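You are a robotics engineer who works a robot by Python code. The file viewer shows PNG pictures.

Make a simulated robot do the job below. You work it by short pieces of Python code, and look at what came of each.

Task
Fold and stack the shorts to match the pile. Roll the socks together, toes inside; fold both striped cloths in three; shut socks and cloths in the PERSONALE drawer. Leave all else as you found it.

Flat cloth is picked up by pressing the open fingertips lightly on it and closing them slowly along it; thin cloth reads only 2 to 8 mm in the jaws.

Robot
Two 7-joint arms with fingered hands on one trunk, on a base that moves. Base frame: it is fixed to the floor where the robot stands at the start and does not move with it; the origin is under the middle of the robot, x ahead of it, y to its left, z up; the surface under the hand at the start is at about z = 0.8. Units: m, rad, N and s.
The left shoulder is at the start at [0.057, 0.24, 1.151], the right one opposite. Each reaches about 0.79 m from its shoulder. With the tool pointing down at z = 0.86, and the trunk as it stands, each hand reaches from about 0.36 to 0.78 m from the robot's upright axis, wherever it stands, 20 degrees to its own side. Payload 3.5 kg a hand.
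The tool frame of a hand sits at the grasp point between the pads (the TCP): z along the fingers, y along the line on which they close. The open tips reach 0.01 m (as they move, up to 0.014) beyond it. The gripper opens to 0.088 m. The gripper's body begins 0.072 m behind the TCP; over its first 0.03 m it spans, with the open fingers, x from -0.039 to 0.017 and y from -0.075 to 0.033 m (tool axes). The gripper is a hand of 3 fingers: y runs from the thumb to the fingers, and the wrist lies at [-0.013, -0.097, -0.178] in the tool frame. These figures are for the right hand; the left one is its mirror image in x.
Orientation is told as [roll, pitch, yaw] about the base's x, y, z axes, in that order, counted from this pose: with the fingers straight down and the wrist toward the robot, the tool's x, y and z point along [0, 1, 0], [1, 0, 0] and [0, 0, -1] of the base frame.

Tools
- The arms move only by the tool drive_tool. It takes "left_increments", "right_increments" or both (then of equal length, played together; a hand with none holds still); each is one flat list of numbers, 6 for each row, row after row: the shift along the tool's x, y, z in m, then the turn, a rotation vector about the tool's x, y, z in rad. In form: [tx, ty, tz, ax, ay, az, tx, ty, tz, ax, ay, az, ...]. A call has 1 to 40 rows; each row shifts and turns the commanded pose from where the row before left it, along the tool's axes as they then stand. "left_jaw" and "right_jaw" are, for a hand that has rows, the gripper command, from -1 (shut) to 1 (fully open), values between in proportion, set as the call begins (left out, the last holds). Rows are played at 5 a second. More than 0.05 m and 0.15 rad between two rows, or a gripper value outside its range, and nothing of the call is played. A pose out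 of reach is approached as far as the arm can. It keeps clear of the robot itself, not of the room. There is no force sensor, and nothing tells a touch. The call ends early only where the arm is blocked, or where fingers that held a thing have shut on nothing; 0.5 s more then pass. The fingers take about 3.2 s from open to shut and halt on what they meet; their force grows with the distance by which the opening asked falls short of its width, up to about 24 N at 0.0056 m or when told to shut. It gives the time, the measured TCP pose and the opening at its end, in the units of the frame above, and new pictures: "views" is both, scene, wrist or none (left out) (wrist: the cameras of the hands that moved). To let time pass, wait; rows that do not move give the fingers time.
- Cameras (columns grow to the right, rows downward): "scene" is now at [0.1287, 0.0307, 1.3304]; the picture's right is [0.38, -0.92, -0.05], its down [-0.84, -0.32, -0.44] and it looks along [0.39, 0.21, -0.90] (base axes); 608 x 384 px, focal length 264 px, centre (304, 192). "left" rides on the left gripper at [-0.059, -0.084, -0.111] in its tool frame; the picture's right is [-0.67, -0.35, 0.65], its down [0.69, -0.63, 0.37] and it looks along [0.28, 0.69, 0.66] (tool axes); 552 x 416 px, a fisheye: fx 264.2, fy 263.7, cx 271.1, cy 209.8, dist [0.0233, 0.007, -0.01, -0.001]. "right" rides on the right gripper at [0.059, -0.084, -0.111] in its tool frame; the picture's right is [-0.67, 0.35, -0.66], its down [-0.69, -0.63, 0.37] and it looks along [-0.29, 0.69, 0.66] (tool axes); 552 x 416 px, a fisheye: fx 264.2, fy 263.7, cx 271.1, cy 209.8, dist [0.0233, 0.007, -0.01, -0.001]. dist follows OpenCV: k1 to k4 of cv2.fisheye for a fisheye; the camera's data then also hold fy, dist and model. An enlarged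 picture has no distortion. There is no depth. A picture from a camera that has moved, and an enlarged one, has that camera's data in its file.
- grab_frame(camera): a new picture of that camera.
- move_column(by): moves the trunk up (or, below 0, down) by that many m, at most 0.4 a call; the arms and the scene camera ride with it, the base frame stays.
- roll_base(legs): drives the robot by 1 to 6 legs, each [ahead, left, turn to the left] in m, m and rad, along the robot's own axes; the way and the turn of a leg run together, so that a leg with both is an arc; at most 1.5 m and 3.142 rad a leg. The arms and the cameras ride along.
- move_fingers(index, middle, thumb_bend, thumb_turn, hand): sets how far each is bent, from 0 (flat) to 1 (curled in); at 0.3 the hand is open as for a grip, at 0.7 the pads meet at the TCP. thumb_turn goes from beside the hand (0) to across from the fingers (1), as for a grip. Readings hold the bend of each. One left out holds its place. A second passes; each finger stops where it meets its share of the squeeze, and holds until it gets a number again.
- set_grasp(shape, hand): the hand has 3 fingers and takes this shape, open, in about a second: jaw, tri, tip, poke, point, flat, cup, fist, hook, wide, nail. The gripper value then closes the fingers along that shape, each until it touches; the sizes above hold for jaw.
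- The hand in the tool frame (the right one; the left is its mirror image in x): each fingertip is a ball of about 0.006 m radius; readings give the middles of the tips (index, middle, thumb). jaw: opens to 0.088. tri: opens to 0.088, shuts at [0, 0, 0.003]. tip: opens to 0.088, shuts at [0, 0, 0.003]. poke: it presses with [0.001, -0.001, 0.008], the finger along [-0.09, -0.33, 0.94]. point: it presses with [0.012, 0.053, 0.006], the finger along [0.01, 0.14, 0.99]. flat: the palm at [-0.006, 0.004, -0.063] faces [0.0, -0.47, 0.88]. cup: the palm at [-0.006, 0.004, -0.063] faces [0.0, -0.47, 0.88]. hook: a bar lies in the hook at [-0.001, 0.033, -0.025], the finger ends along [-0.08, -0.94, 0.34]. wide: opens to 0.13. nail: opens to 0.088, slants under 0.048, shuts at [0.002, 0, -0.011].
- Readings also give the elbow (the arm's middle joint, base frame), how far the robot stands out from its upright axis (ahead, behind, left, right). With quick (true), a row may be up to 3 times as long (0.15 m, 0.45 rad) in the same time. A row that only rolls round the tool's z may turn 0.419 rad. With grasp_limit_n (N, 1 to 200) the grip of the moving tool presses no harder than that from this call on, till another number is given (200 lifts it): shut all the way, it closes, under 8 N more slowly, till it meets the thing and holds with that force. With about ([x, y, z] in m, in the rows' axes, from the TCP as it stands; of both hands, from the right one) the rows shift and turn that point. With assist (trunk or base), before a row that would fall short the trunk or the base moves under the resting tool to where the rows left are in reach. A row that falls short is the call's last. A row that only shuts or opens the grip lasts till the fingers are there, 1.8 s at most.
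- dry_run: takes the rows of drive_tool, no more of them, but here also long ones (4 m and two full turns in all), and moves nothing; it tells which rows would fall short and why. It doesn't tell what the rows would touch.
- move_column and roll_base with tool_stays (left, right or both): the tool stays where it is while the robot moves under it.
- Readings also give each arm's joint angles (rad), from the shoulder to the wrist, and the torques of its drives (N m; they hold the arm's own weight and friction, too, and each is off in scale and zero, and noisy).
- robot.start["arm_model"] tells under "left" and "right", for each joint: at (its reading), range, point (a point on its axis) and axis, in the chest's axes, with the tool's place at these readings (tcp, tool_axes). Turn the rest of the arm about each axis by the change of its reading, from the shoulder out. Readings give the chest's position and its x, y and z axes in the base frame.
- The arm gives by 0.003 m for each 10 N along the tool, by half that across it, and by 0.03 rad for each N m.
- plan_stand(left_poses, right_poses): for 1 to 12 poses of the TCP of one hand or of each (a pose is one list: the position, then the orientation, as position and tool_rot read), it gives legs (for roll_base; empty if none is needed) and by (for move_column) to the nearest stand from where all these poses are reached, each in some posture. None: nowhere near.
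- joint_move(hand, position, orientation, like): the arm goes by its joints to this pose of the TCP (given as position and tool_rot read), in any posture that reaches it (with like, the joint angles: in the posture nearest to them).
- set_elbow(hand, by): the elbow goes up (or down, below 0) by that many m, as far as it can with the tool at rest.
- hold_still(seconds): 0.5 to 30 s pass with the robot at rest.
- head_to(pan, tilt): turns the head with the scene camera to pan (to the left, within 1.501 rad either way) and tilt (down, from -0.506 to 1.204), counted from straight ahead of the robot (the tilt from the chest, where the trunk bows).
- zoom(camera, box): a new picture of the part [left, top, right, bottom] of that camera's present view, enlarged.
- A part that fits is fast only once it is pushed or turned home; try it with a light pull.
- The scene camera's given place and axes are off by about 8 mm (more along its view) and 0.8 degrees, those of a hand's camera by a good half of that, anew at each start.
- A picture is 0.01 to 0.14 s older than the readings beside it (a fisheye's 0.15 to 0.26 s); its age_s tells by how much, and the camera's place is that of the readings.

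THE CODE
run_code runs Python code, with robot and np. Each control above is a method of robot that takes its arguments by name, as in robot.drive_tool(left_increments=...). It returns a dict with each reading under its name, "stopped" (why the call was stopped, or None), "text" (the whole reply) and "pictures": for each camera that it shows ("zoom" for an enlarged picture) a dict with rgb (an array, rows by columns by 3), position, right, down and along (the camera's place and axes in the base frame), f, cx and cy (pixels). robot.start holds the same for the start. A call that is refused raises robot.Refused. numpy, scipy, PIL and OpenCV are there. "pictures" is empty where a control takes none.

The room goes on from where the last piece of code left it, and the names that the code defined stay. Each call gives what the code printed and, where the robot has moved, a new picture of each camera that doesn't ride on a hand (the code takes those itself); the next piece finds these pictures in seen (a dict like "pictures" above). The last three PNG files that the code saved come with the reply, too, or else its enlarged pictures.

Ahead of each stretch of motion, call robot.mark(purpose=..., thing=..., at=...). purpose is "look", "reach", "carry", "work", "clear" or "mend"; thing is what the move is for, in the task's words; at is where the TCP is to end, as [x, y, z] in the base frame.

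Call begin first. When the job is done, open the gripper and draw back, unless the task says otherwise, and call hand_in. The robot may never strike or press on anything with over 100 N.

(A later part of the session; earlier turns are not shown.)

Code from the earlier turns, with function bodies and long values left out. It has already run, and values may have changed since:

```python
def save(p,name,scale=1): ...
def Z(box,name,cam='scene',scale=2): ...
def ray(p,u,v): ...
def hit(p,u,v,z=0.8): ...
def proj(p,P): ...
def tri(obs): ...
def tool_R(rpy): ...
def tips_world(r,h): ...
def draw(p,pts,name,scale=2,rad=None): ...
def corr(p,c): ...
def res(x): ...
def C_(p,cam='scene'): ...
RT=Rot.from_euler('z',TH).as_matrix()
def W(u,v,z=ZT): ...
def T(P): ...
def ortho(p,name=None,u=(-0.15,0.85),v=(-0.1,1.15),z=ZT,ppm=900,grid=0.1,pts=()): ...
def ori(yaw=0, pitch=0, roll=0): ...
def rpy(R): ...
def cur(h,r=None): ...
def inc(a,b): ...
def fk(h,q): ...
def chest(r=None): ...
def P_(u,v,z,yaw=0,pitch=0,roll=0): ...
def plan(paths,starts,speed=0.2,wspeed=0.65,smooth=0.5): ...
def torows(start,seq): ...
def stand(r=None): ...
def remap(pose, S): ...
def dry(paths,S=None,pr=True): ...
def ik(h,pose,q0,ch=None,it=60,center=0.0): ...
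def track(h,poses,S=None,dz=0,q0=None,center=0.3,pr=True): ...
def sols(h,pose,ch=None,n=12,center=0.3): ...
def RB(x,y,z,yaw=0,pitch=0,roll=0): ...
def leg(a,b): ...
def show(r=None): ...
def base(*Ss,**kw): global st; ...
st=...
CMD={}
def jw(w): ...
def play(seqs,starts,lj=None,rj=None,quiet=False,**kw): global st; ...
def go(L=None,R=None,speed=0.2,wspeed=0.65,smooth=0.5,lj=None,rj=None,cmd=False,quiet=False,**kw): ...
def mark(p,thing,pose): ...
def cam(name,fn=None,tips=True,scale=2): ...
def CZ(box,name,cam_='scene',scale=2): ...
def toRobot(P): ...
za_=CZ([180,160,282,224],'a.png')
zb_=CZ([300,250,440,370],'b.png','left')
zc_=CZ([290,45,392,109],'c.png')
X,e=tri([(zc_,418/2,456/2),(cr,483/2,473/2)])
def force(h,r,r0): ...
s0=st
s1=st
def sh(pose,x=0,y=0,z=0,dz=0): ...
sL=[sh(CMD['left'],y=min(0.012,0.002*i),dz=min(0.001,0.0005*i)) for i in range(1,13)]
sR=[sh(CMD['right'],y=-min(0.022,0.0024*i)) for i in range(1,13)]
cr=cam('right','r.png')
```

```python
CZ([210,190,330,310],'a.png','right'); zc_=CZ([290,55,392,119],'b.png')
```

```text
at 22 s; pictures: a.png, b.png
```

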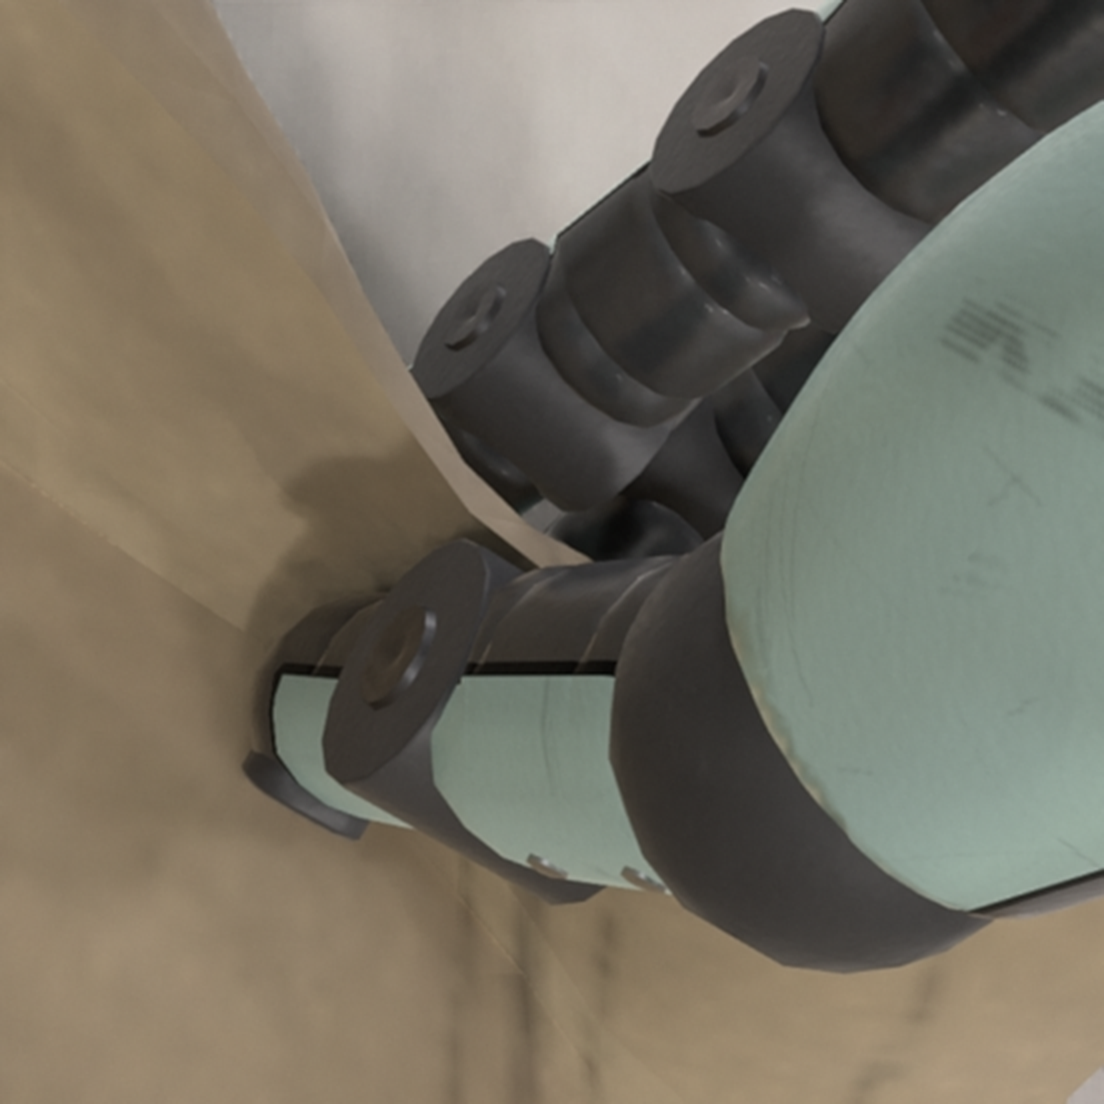

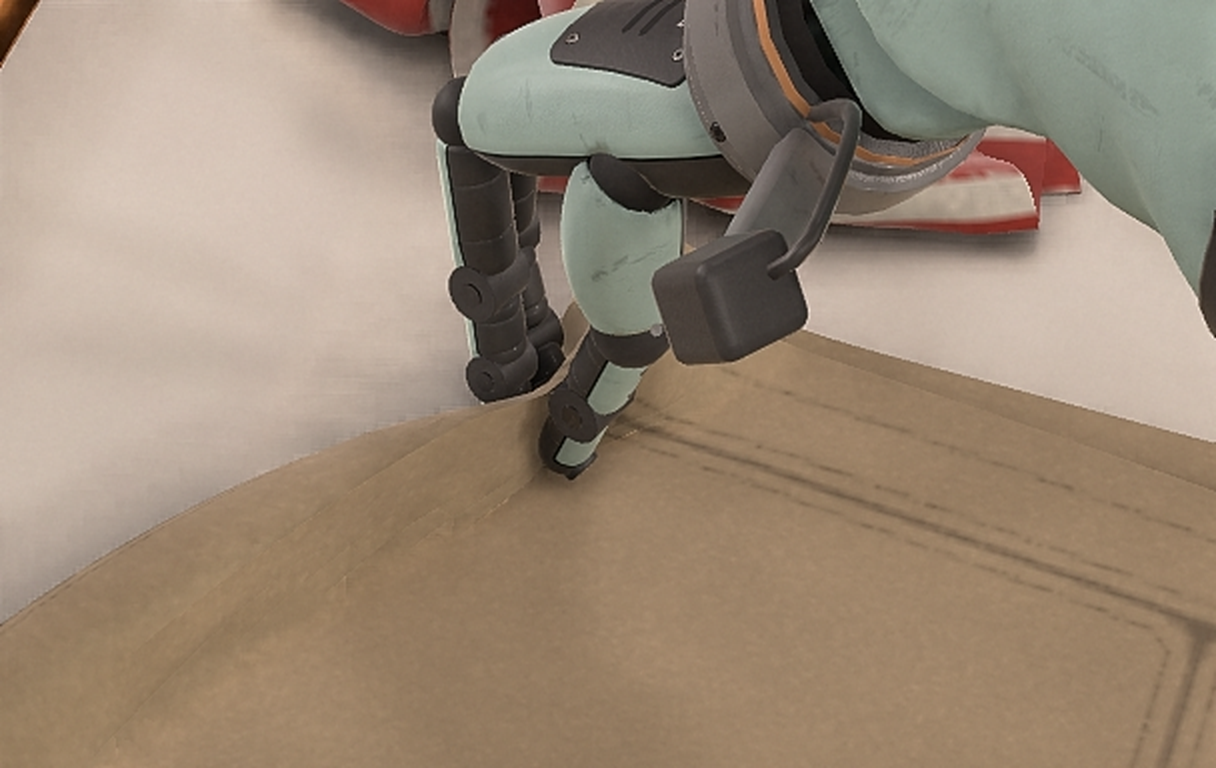

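```python
mark('work','shorts',P_(0.08,0.79,0.955))
go([P_(0.06,0.885,0.85,-65),P_(0.08,0.79,0.955,-70,-10)],[P_(0.445,0.785,0.835,60),P_(0.462,0.745,0.89,60,15)],speed=0.12)
cl=cam('left','l.png');cr=cam('right','r.png')
```

```text
l [0.0821 0.789  0.9525] ypr [-69.5 -10.    0.1] w 0.0062 q [ 1.19  0.37 -0.82  1.85  1.95 -1.92  0.29]
r [0.4626 0.744  0.8873] ypr [60.  14.8 -0.2] w 0.0 q [ 0.78  0.8  -0.31  1.28  1.38 -1.02  0.  ]
stand [-0.256  0.62  34.879] chest [-0.243  0.626  1.155] t 25.2 stopped None
err {'l': array([ 2.1, -1. , -2.5]), 'r': array([ 0.6, -1. , -2.7])}
at 25 s; pictures: scene, l.png, r.png
```

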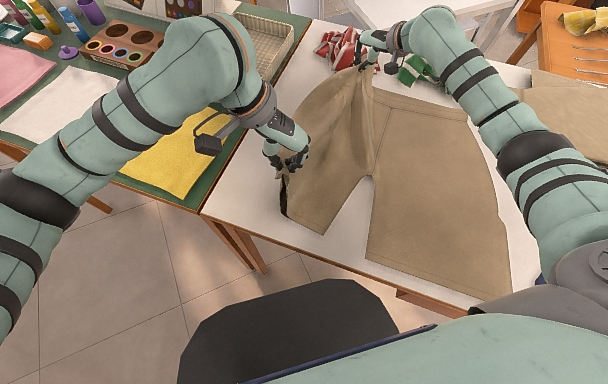

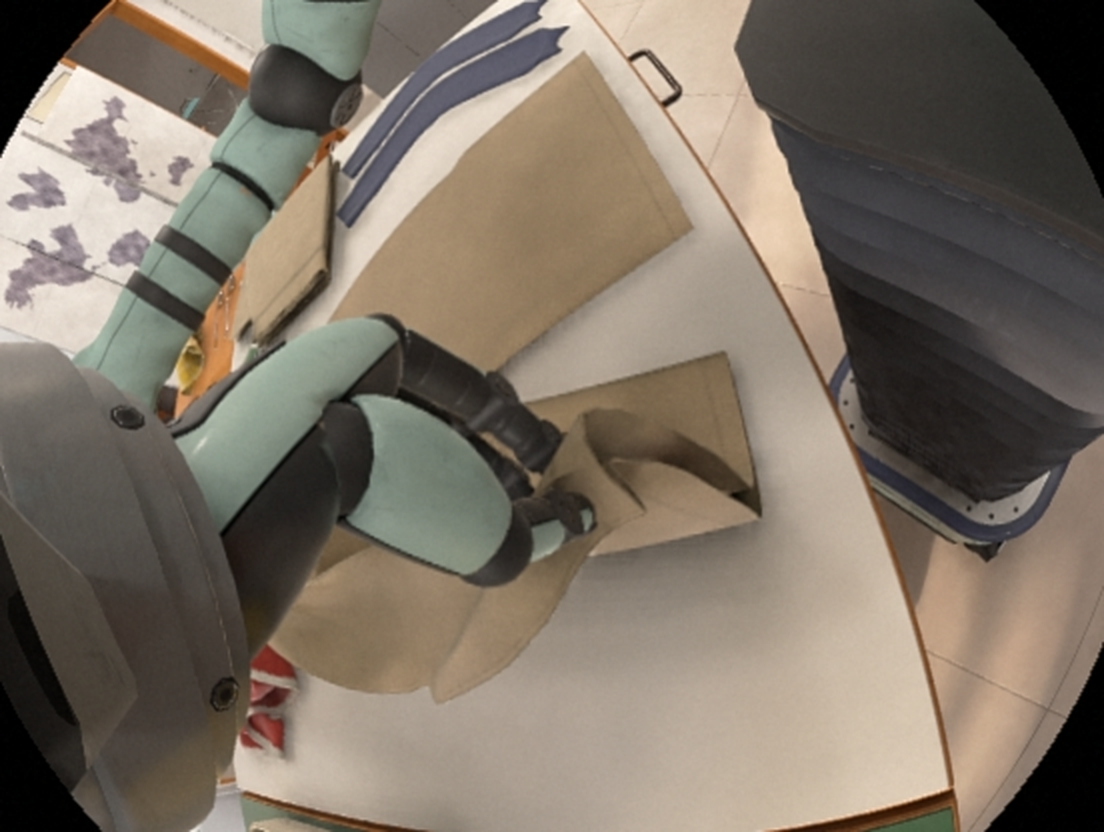

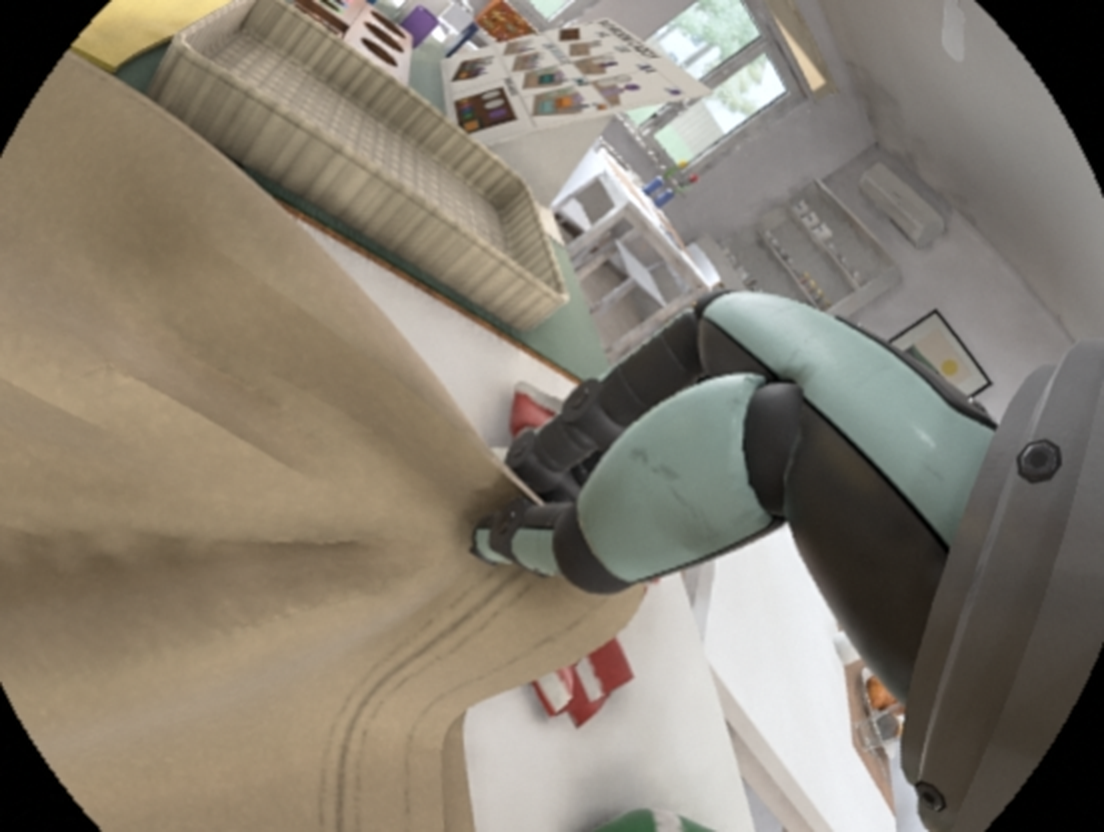

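```python
mark('work','shorts',P_(0.03,0.50,0.955))
base((-0.274,0.28,45))
cl=cam('left','l.png');cr=cam('right','r.png')
```

```text
l [0.0329 0.5079 0.9516] ypr [-59.3 -10.1  -0.3] w 0.0062 q [ 1.19  0.37 -0.83  1.84  1.95 -1.92  0.29]
r [0.4155 0.5318 0.8863] ypr [70.3 15.  -0.2] w 0.0 q [ 0.78  0.79 -0.31  1.28  1.38 -1.01 -0.  ]
stand [-0.271  0.277 45.25 ] chest [-0.257  0.289  1.155] t 27.6 stopped None
at 28 s; pictures: scene, l.png, r.png
```

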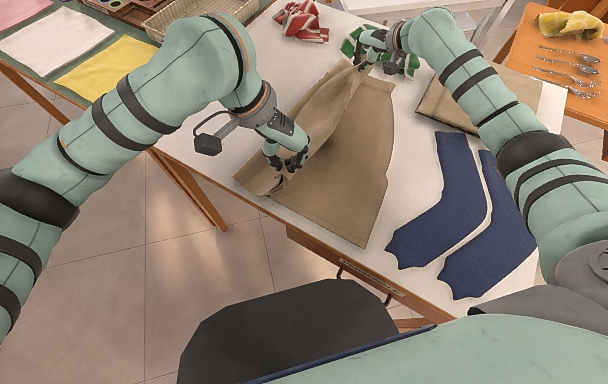

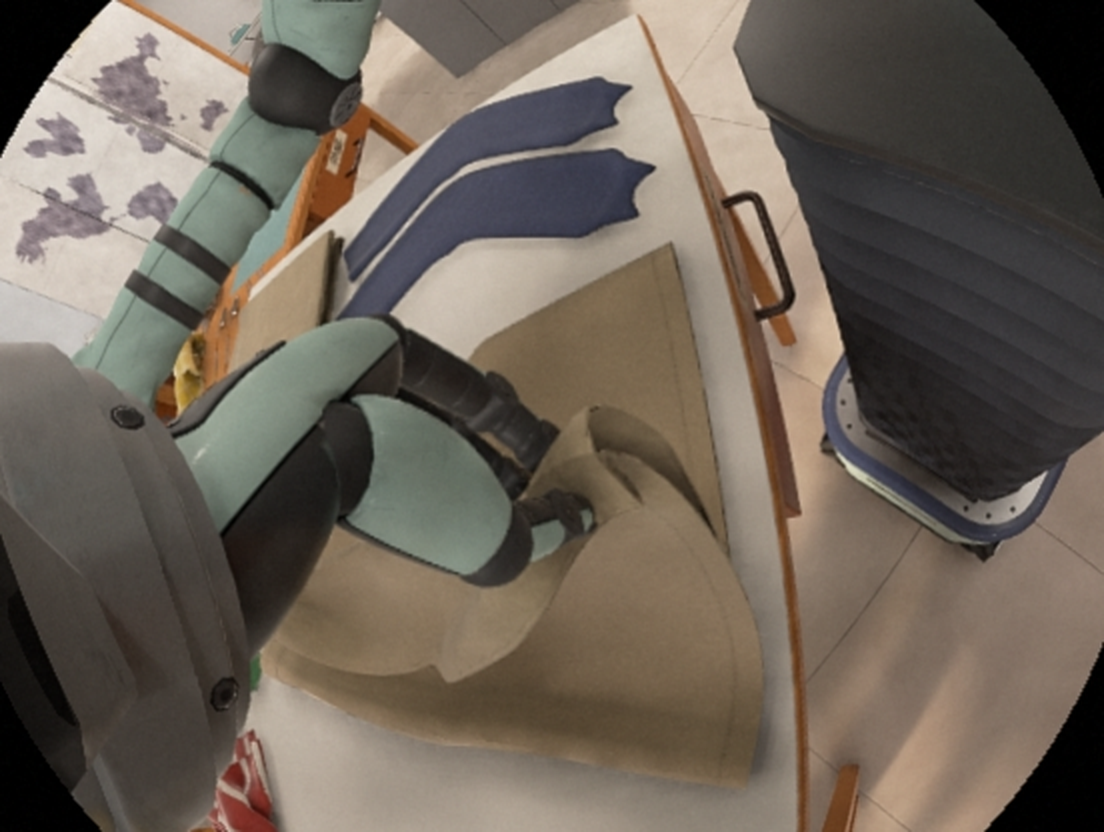

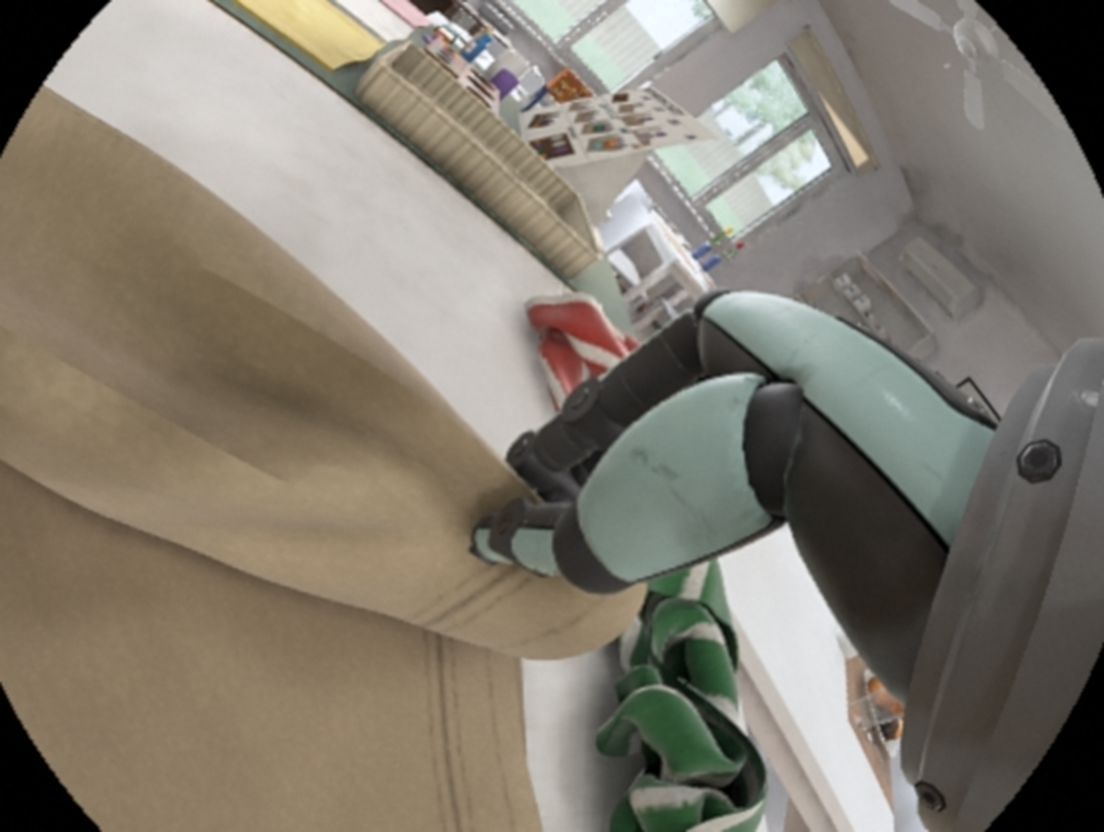

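```python
for pa,pe in((-70,-45),(-60,-35),(-50,-30)):
    Lp=[P_(0.05,0.48,0.93,-80,pa),P_(0.055,0.42,0.87,-85,(pa+pe)/2),P_(0.06,0.385,0.828,-85,pe)]
    Rp=[P_(0.445,0.52,0.895,80,60),P_(0.445,0.49,0.865,80,50),P_(0.445,0.475,0.835,80,42)]
    print(pa); dry({'left':Lp,'right':Rp}); track('left',Lp)
track('right',Rp);
```

```text
-70
every row is in reach
l [ 1.97 -0.1  -1.67  1.34  2.28 -2.07  0.32] err 0.000 0.000 elbow [0.1  0.31 1.19] wrist [0.33 0.17 1.08]
l [ 1.76 -0.19 -1.57  1.3   2.04 -1.94  0.22] err 0.000 0.000 elbow [0.1  0.3  1.13] wrist [0.33 0.14 1.05]
l [ 1.57 -0.21 -1.5   1.25  1.86 -1.81  0.1 ] err 0.000 0.000 elbow [0.09 0.3  1.08] wrist [0.33 0.15 1.02]
-60
every row is in reach
l [ 1.92  0.01 -1.59  1.43  2.21 -1.95  0.25] err 0.000 0.000 elbow [0.08 0.34 1.19] wrist [0.31 0.19 1.1 ]
l [ 1.71 -0.08 -1.51  1.4   1.99 -1.81  0.13] err 0.000 0.000 elbow [0.08 0.33 1.13] wrist [0.31 0.17 1.06]
l [ 1.51 -0.1  -1.45  1.35  1.83 -1.68 -0.  ] err 0.000 0.000 elbow [0.07 0.33 1.08] wrist [0.31 0.18 1.03]
-50
every row is in reach
l [ 1.85  0.11 -1.51  1.51  2.15 -1.85  0.17] err 0.000 0.000 elbow [0.06 0.37 1.19] wrist [0.3  0.22 1.12]
l [ 1.66 -0.01 -1.47  1.46  1.96 -1.73  0.06] err 0.000 0.000 elbow [0.07 0.35 1.12] wrist [0.3  0.19 1.07]
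l [ 1.48 -0.06 -1.42  1.39  1.82 -1.62 -0.06] err 0.000 0.000 elbow [0.06 0.34 1.07] wrist [0.3  0.19 1.03]
r [ 0.86  0.25  0.98  0.82  1.77 -1.5  -1.27] err 0.000 0.000 elbow [0.41 0.11 0.95] wrist [0.66 0.25 0.9 ]
r [ 0.76  0.3   0.83  0.91  1.72 -1.45 -1.15] err 0.000 0.000 elbow [0.42 0.08 0.94] wrist [0.66 0.22 0.91]
r [ 0.73  0.34  0.75  0.9   1.65 -1.42 -1.1 ] err 0.000 0.000 elbow [0.42 0.07 0.93] wrist [0.67 0.22 0.9 ]
at 28 s; pictures: scene
```

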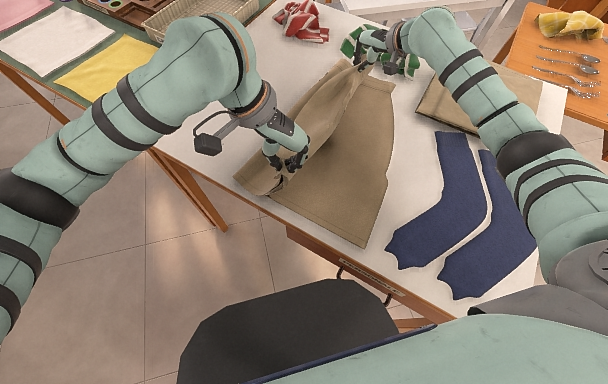

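```python
mark('work','shorts',P_(0.05,0.47,0.925))
go([P_(0.048,0.47,0.925,-80,-72)],[P_(0.448,0.52,0.893,80,60)],speed=0.15)
cl=cam('left','l.png');cr=cam('right','r.png')
```

```text
l [0.0487 0.4677 0.9261] ypr [-79.3 -72.4   0.8] w 0.006 q [ 1.72 -0.16 -1.45  1.31  2.3  -2.58  0.65]
r [0.4481 0.5179 0.8937] ypr [80.  60.1 -0.3] w 0.0 q [ 0.71  0.47  0.33  0.81  2.31 -1.14 -1.42]
stand [-0.271  0.277 45.25 ] chest [-0.257  0.286  1.155] t 31.5 stopped None
err {'l': array([ 0.7, -2.3,  1.1]), 'r': array([ 0.1, -2.1,  0.7])}
at 32 s; pictures: scene, l.png, r.png
```

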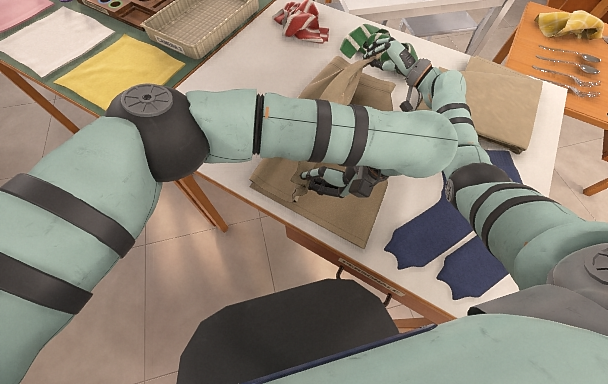

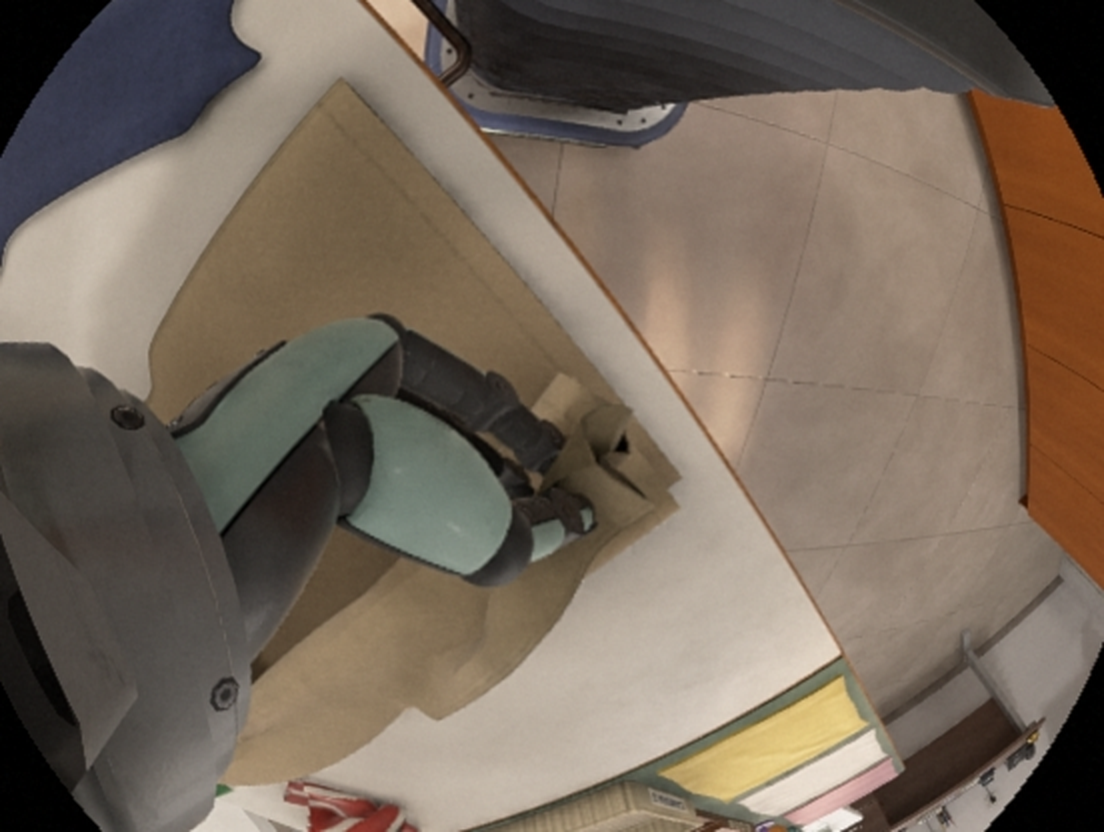

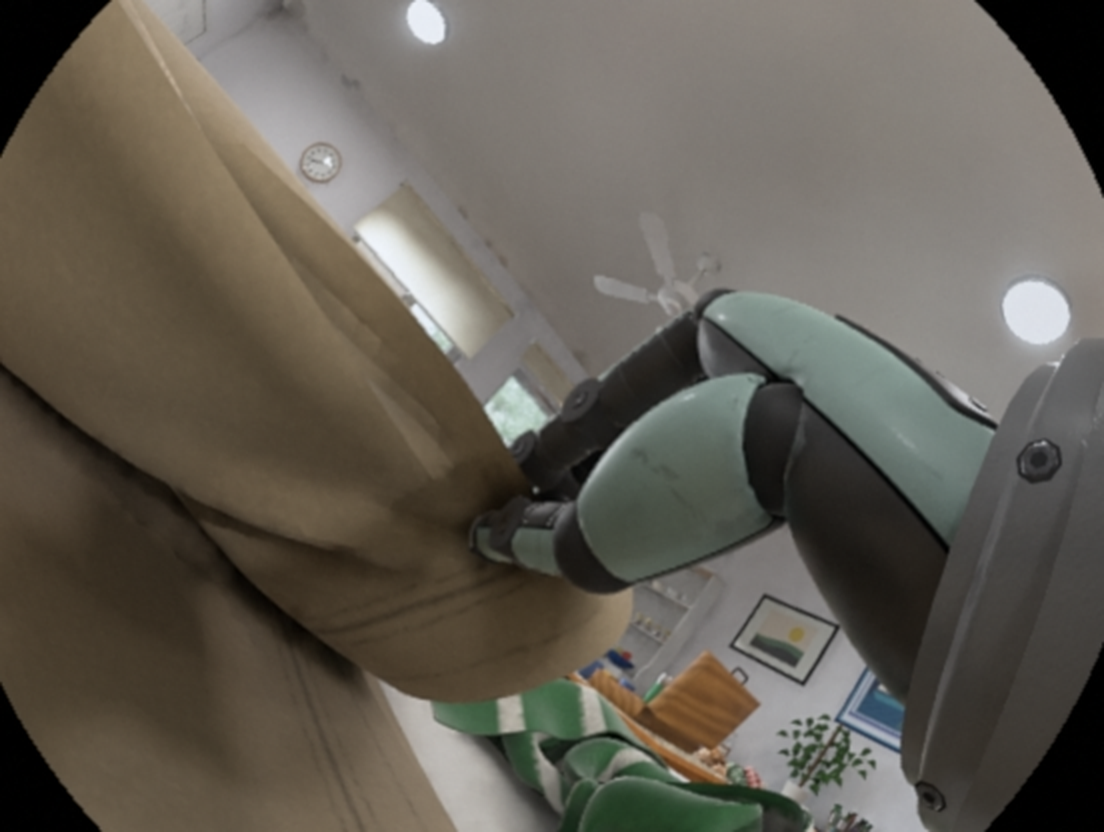

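```python
mark('work','shorts',P_(0.055,0.385,0.83))
go([P_(0.05,0.41,0.87,-85,-62),P_(0.052,0.382,0.832,-85,-50)],[P_(0.448,0.49,0.865,80,52),P_(0.448,0.475,0.835,80,42)],speed=0.15)
cl=cam('left','l.png');cr=cam('right','r.png')
```

```text
!! ["left hand out of reach, approached as far as the arm can: row 3 (row 3: the arm would meet the robot's body; short by 0.006 m and 0.017 rad)"]
l [0.0489 0.4355 0.8947] ypr [-82.7 -66.4  -0. ] w 0.006 q [ 1.56 -0.23 -1.38  1.29  2.14 -2.59  0.61]
r [0.4479 0.5007 0.8757] ypr [80.  55.4 -0.2] w 0.0 q [ 0.66  0.51  0.29  0.85  2.27 -1.12 -1.36]
stand [-0.271  0.277 45.25 ] chest [-0.257  0.286  1.154] t 32.9 stopped None
err {'l': array([-3.1, 53.5, 62.7]), 'r': array([-0.1, 25.7, 40.7])}
at 33 s; pictures: scene, l.png, r.png
```

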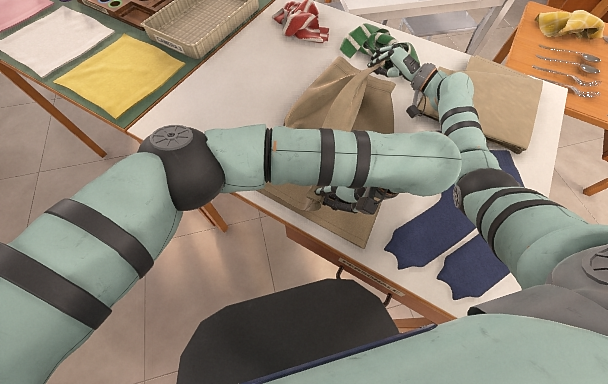

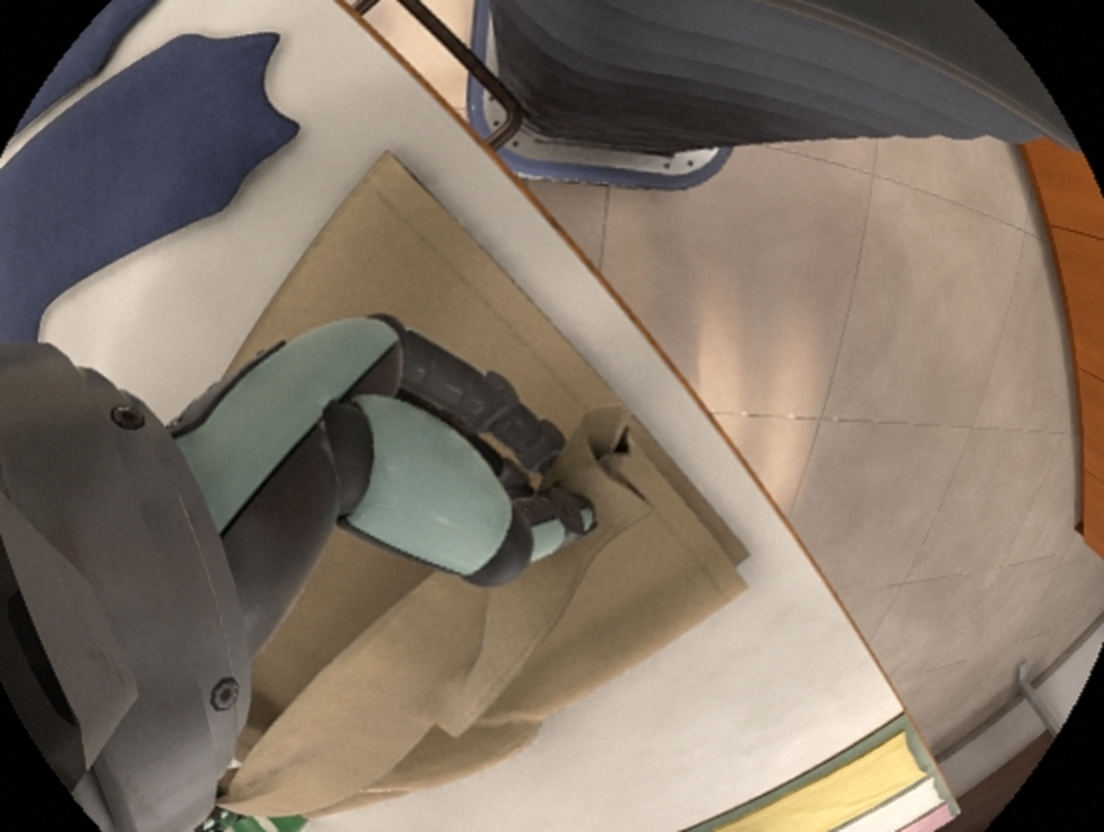

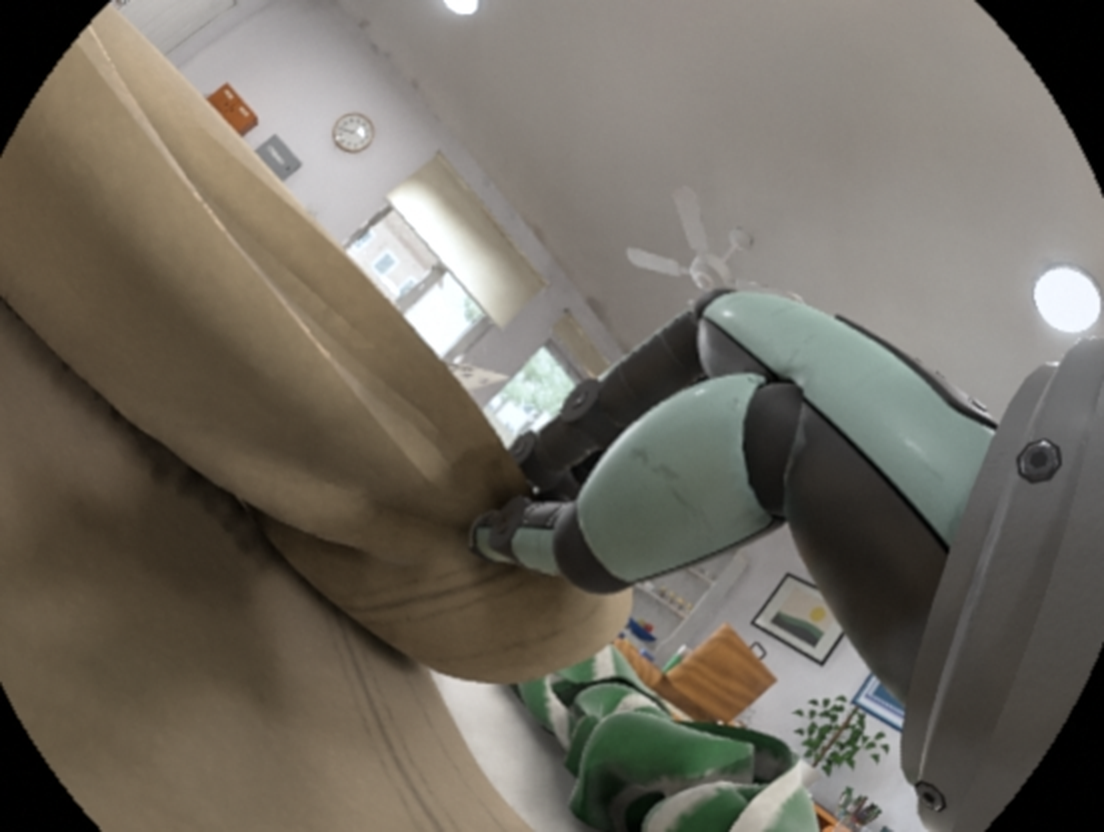

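```python
c=cam('scene'); ortho(c,'a.png',z=0.805,u=(-0.1,0.75),v=(0.1,0.95),ppm=1100)
Rp=[P_(0.448,0.485,0.855,80,48),P_(0.448,0.472,0.835,80,42)]
for pe in(-40,-30,-20):
    Lp=[P_(0.05,0.41,0.865,-85,(-60+pe)/2),P_(0.052,0.382,0.83,-85,pe)]
    print(pe); dry({'left':Lp,'right':Rp})
```

```text
-40
every row is in reach
-30
every row is in reach
-20
every row is in reach
at 33 s; pictures: scene, a.png
```

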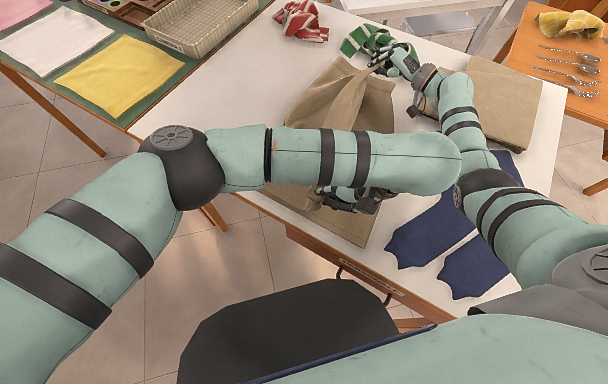

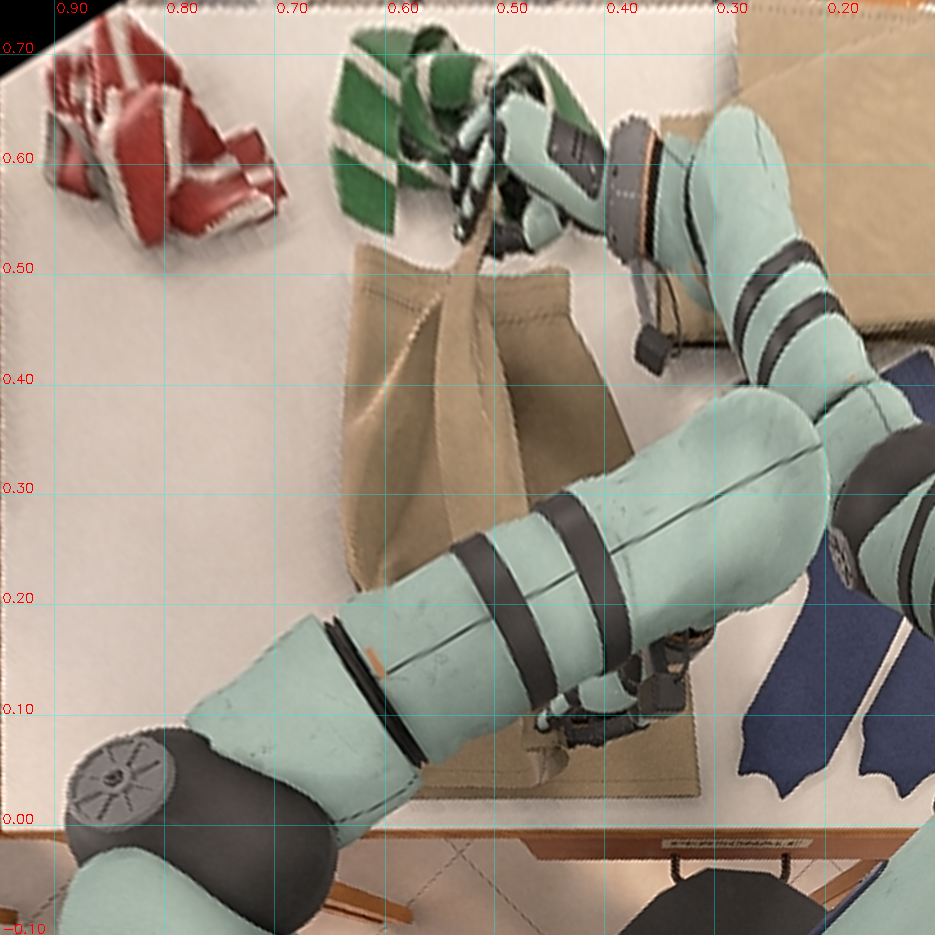

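```python
def gof(L=None,R=None,speed=0.2,wspeed=0.65,smooth=0.5,lj=None,rj=None,cmd=False,quiet=False,**kw):
    paths={}
    if L is not None: paths['left']=L
    if R is not None: paths['right']=R
    starts={h:(CMD[h] if cmd else cur(h)) for h in paths}
    seqs=plan(paths,starts,speed,wspeed,smooth)
    n=len(next(iter(seqs.values()))); k=int(np.ceil(n/40))
    t=dry({h:(s[k-1::k]+([s[-1]] if n%k else []))[:40] for h,s in seqs.items()},pr=False)
    if 'every row' not in t: print('NOT RUN (%d rows):'%n,t); raise SystemExit
    return play(seqs,starts,lj,rj,quiet,**kw)
gof([P_(0.048,0.41,0.862,-85,-48),P_(0.048,0.382,0.828,-85,-36)],Rp,speed=0.12)
cl=cam('left','l.png');cr=cam('right','r.png')
```

```text
l [0.048  0.3815 0.8278] ypr [-85.1 -36.2   0. ] w 0.006 q [ 1.41 -0.11 -1.37  1.41  1.77 -1.85  0.1 ]
r [0.4477 0.4707 0.8355] ypr [80.  41.6  0.1] w 0.0 q [ 0.61  0.6   0.16  0.9   2.12 -1.07 -1.2 ]
stand [-0.271  0.277 45.25 ] chest [-0.258  0.286  1.155] t 35.0 stopped None
err {'l': array([-0. , -0.5, -0.2]), 'r': array([-0.3, -1.3,  0.5])}
at 35 s; pictures: scene, l.png, r.png
```

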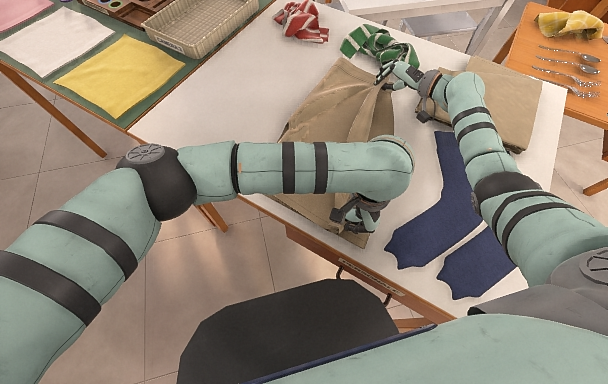

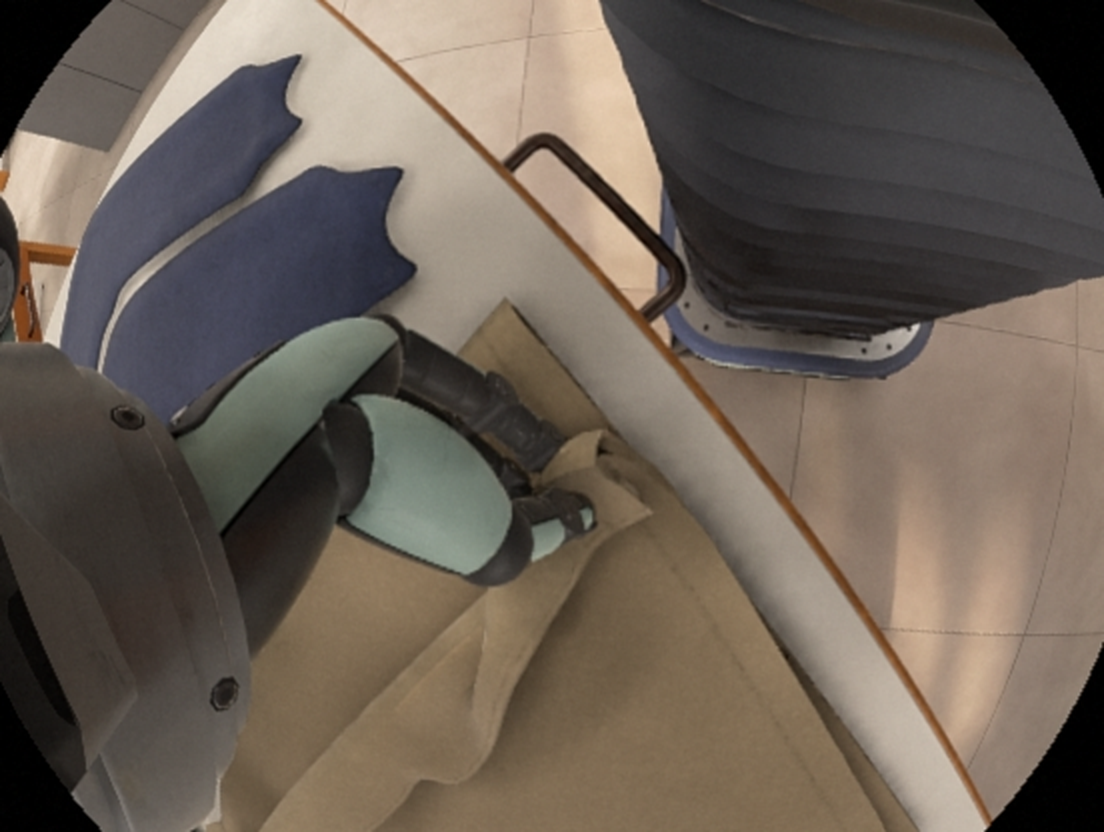

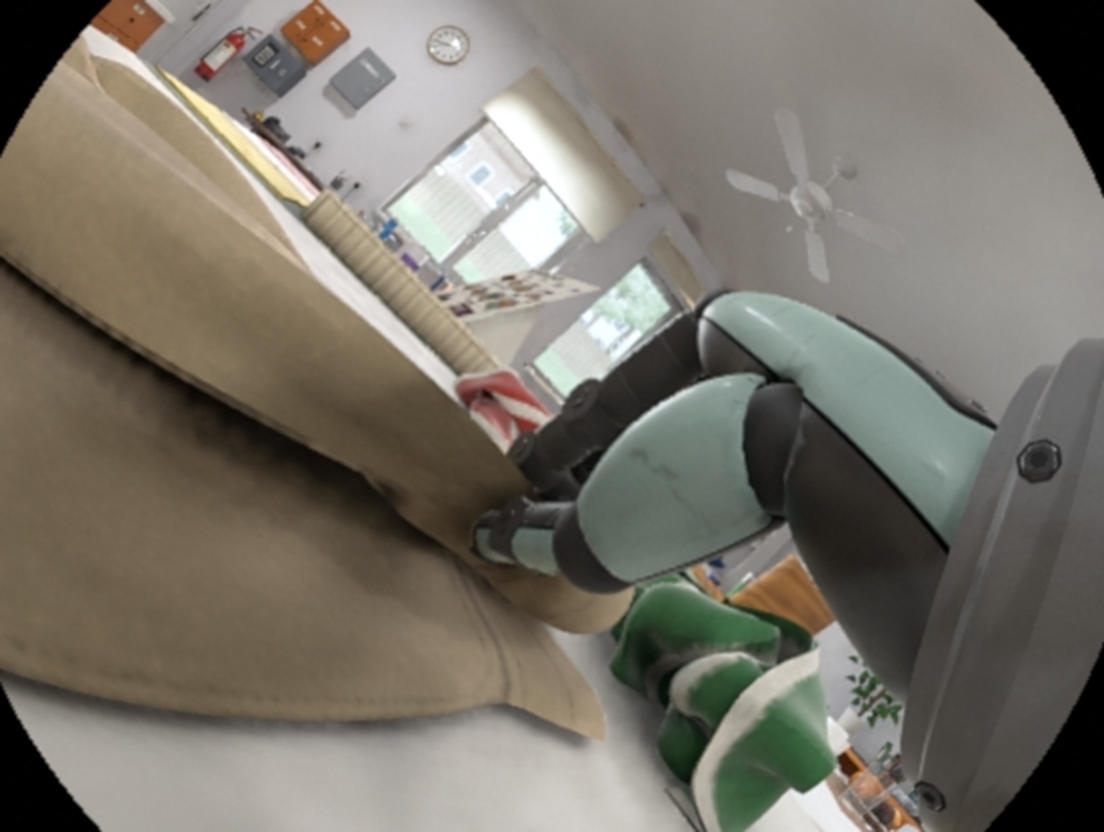

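```python
mark('clear','shorts',P_(0.048,0.375,0.835))
sL=[sh(CMD['left'],dz=0.001*i) for i in range(1,9)]; sR=[sh(CMD['right'],dz=0.0015*i,z=-0.0015*i) for i in range(1,9)]
play({'left':sL,'right':sR},dict(CMD),lj=jw(0.04),rj=jw(0.04))
cl=cam('left','l.png');cr=cam('right','r.png')
```

```text
l [0.0473 0.382  0.8359] ypr [-85.1 -36.2  -0.1] w 0.0396 q [ 1.63 -0.08 -1.53  1.43  1.89 -1.58  0.04]
r [0.4465 0.4635 0.8562] ypr [80.  41.6  0. ] w 0.0406 q [ 0.57  0.64  0.15  1.01  2.1  -1.05 -1.1 ]
stand [-0.271  0.277 45.25 ] chest [-0.257  0.285  1.155] t 37.3 stopped None
err {'l': array([-0.7, -0. , -0.1]), 'r': array([-0.1, -0.6,  0.3])}
at 37 s; pictures: scene, l.png, r.png
```

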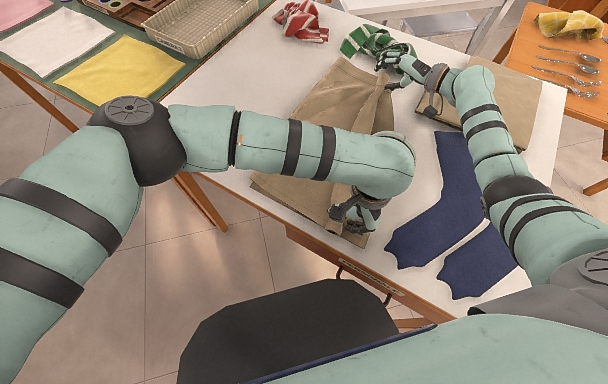

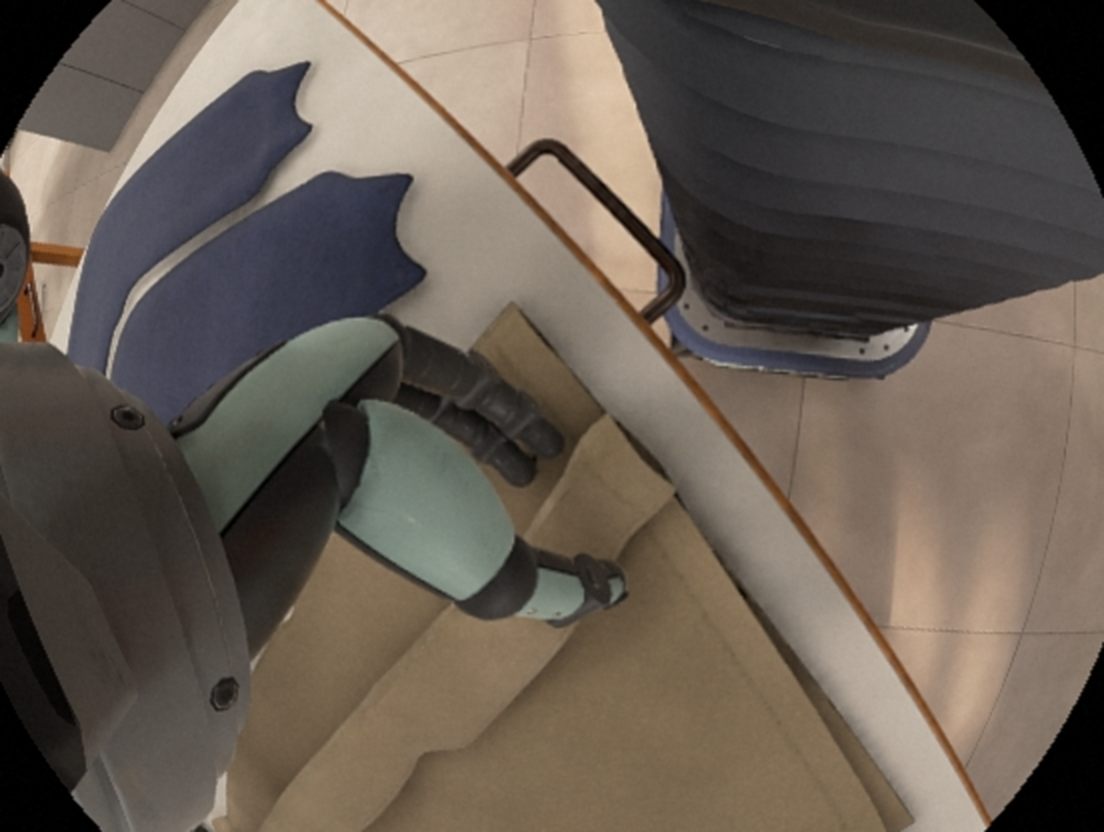

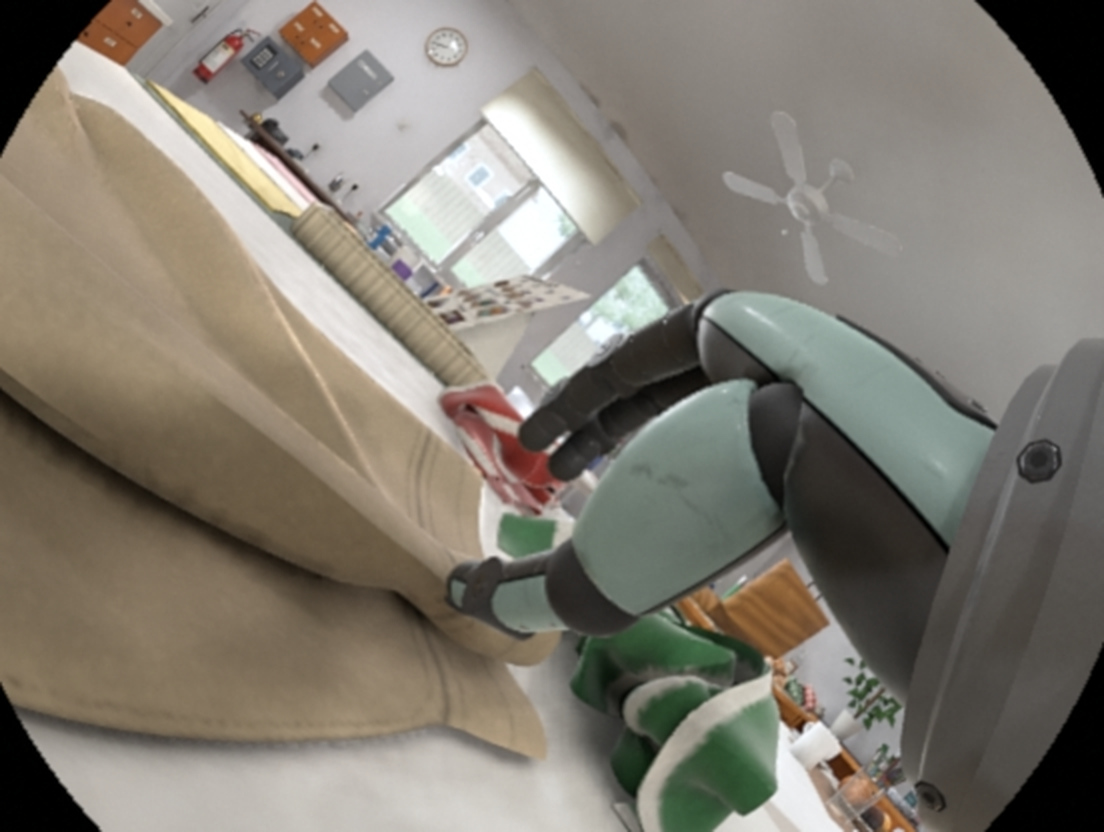

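```python
cl_old=cl
mark('mend','shorts',P_(0.10,0.47,0.87))
gof([P_(0.06,0.41,0.865,-80,-25),P_(0.10,0.475,0.87,-65,-5)],[P_(0.43,0.455,0.89,70,30),P_(0.36,0.49,0.875,45,5)],lj=jw(0.02),rj=jw(0.02))
cl=cam('left','l.png');cr=cam('right','r.png')
c=cam('scene'); ortho(c,'a.png',z=0.81,u=(-0.1,0.65),v=(0.15,0.85),ppm=1300,grid=0.05);
```

```text
l [0.1    0.4753 0.8694] ypr [-64.9  -4.9  -0. ] w 0.0187 q [ 1.36  0.31 -1.21  1.47  1.9  -1.29 -0.25]
r [0.3598 0.4891 0.8759] ypr [45.1  4.9  0. ] w 0.0187 q [ 0.64  0.77 -0.3   1.68  0.98 -1.48  0.93]
stand [-0.271  0.277 45.25 ] chest [-0.258  0.286  1.155] t 39.8 stopped None
err {'l': array([-0. ,  0.3, -0.6]), 'r': array([-0.2, -0.9,  0.9])}
at 40 s; pictures: scene, l.png, r.png, a.png
```

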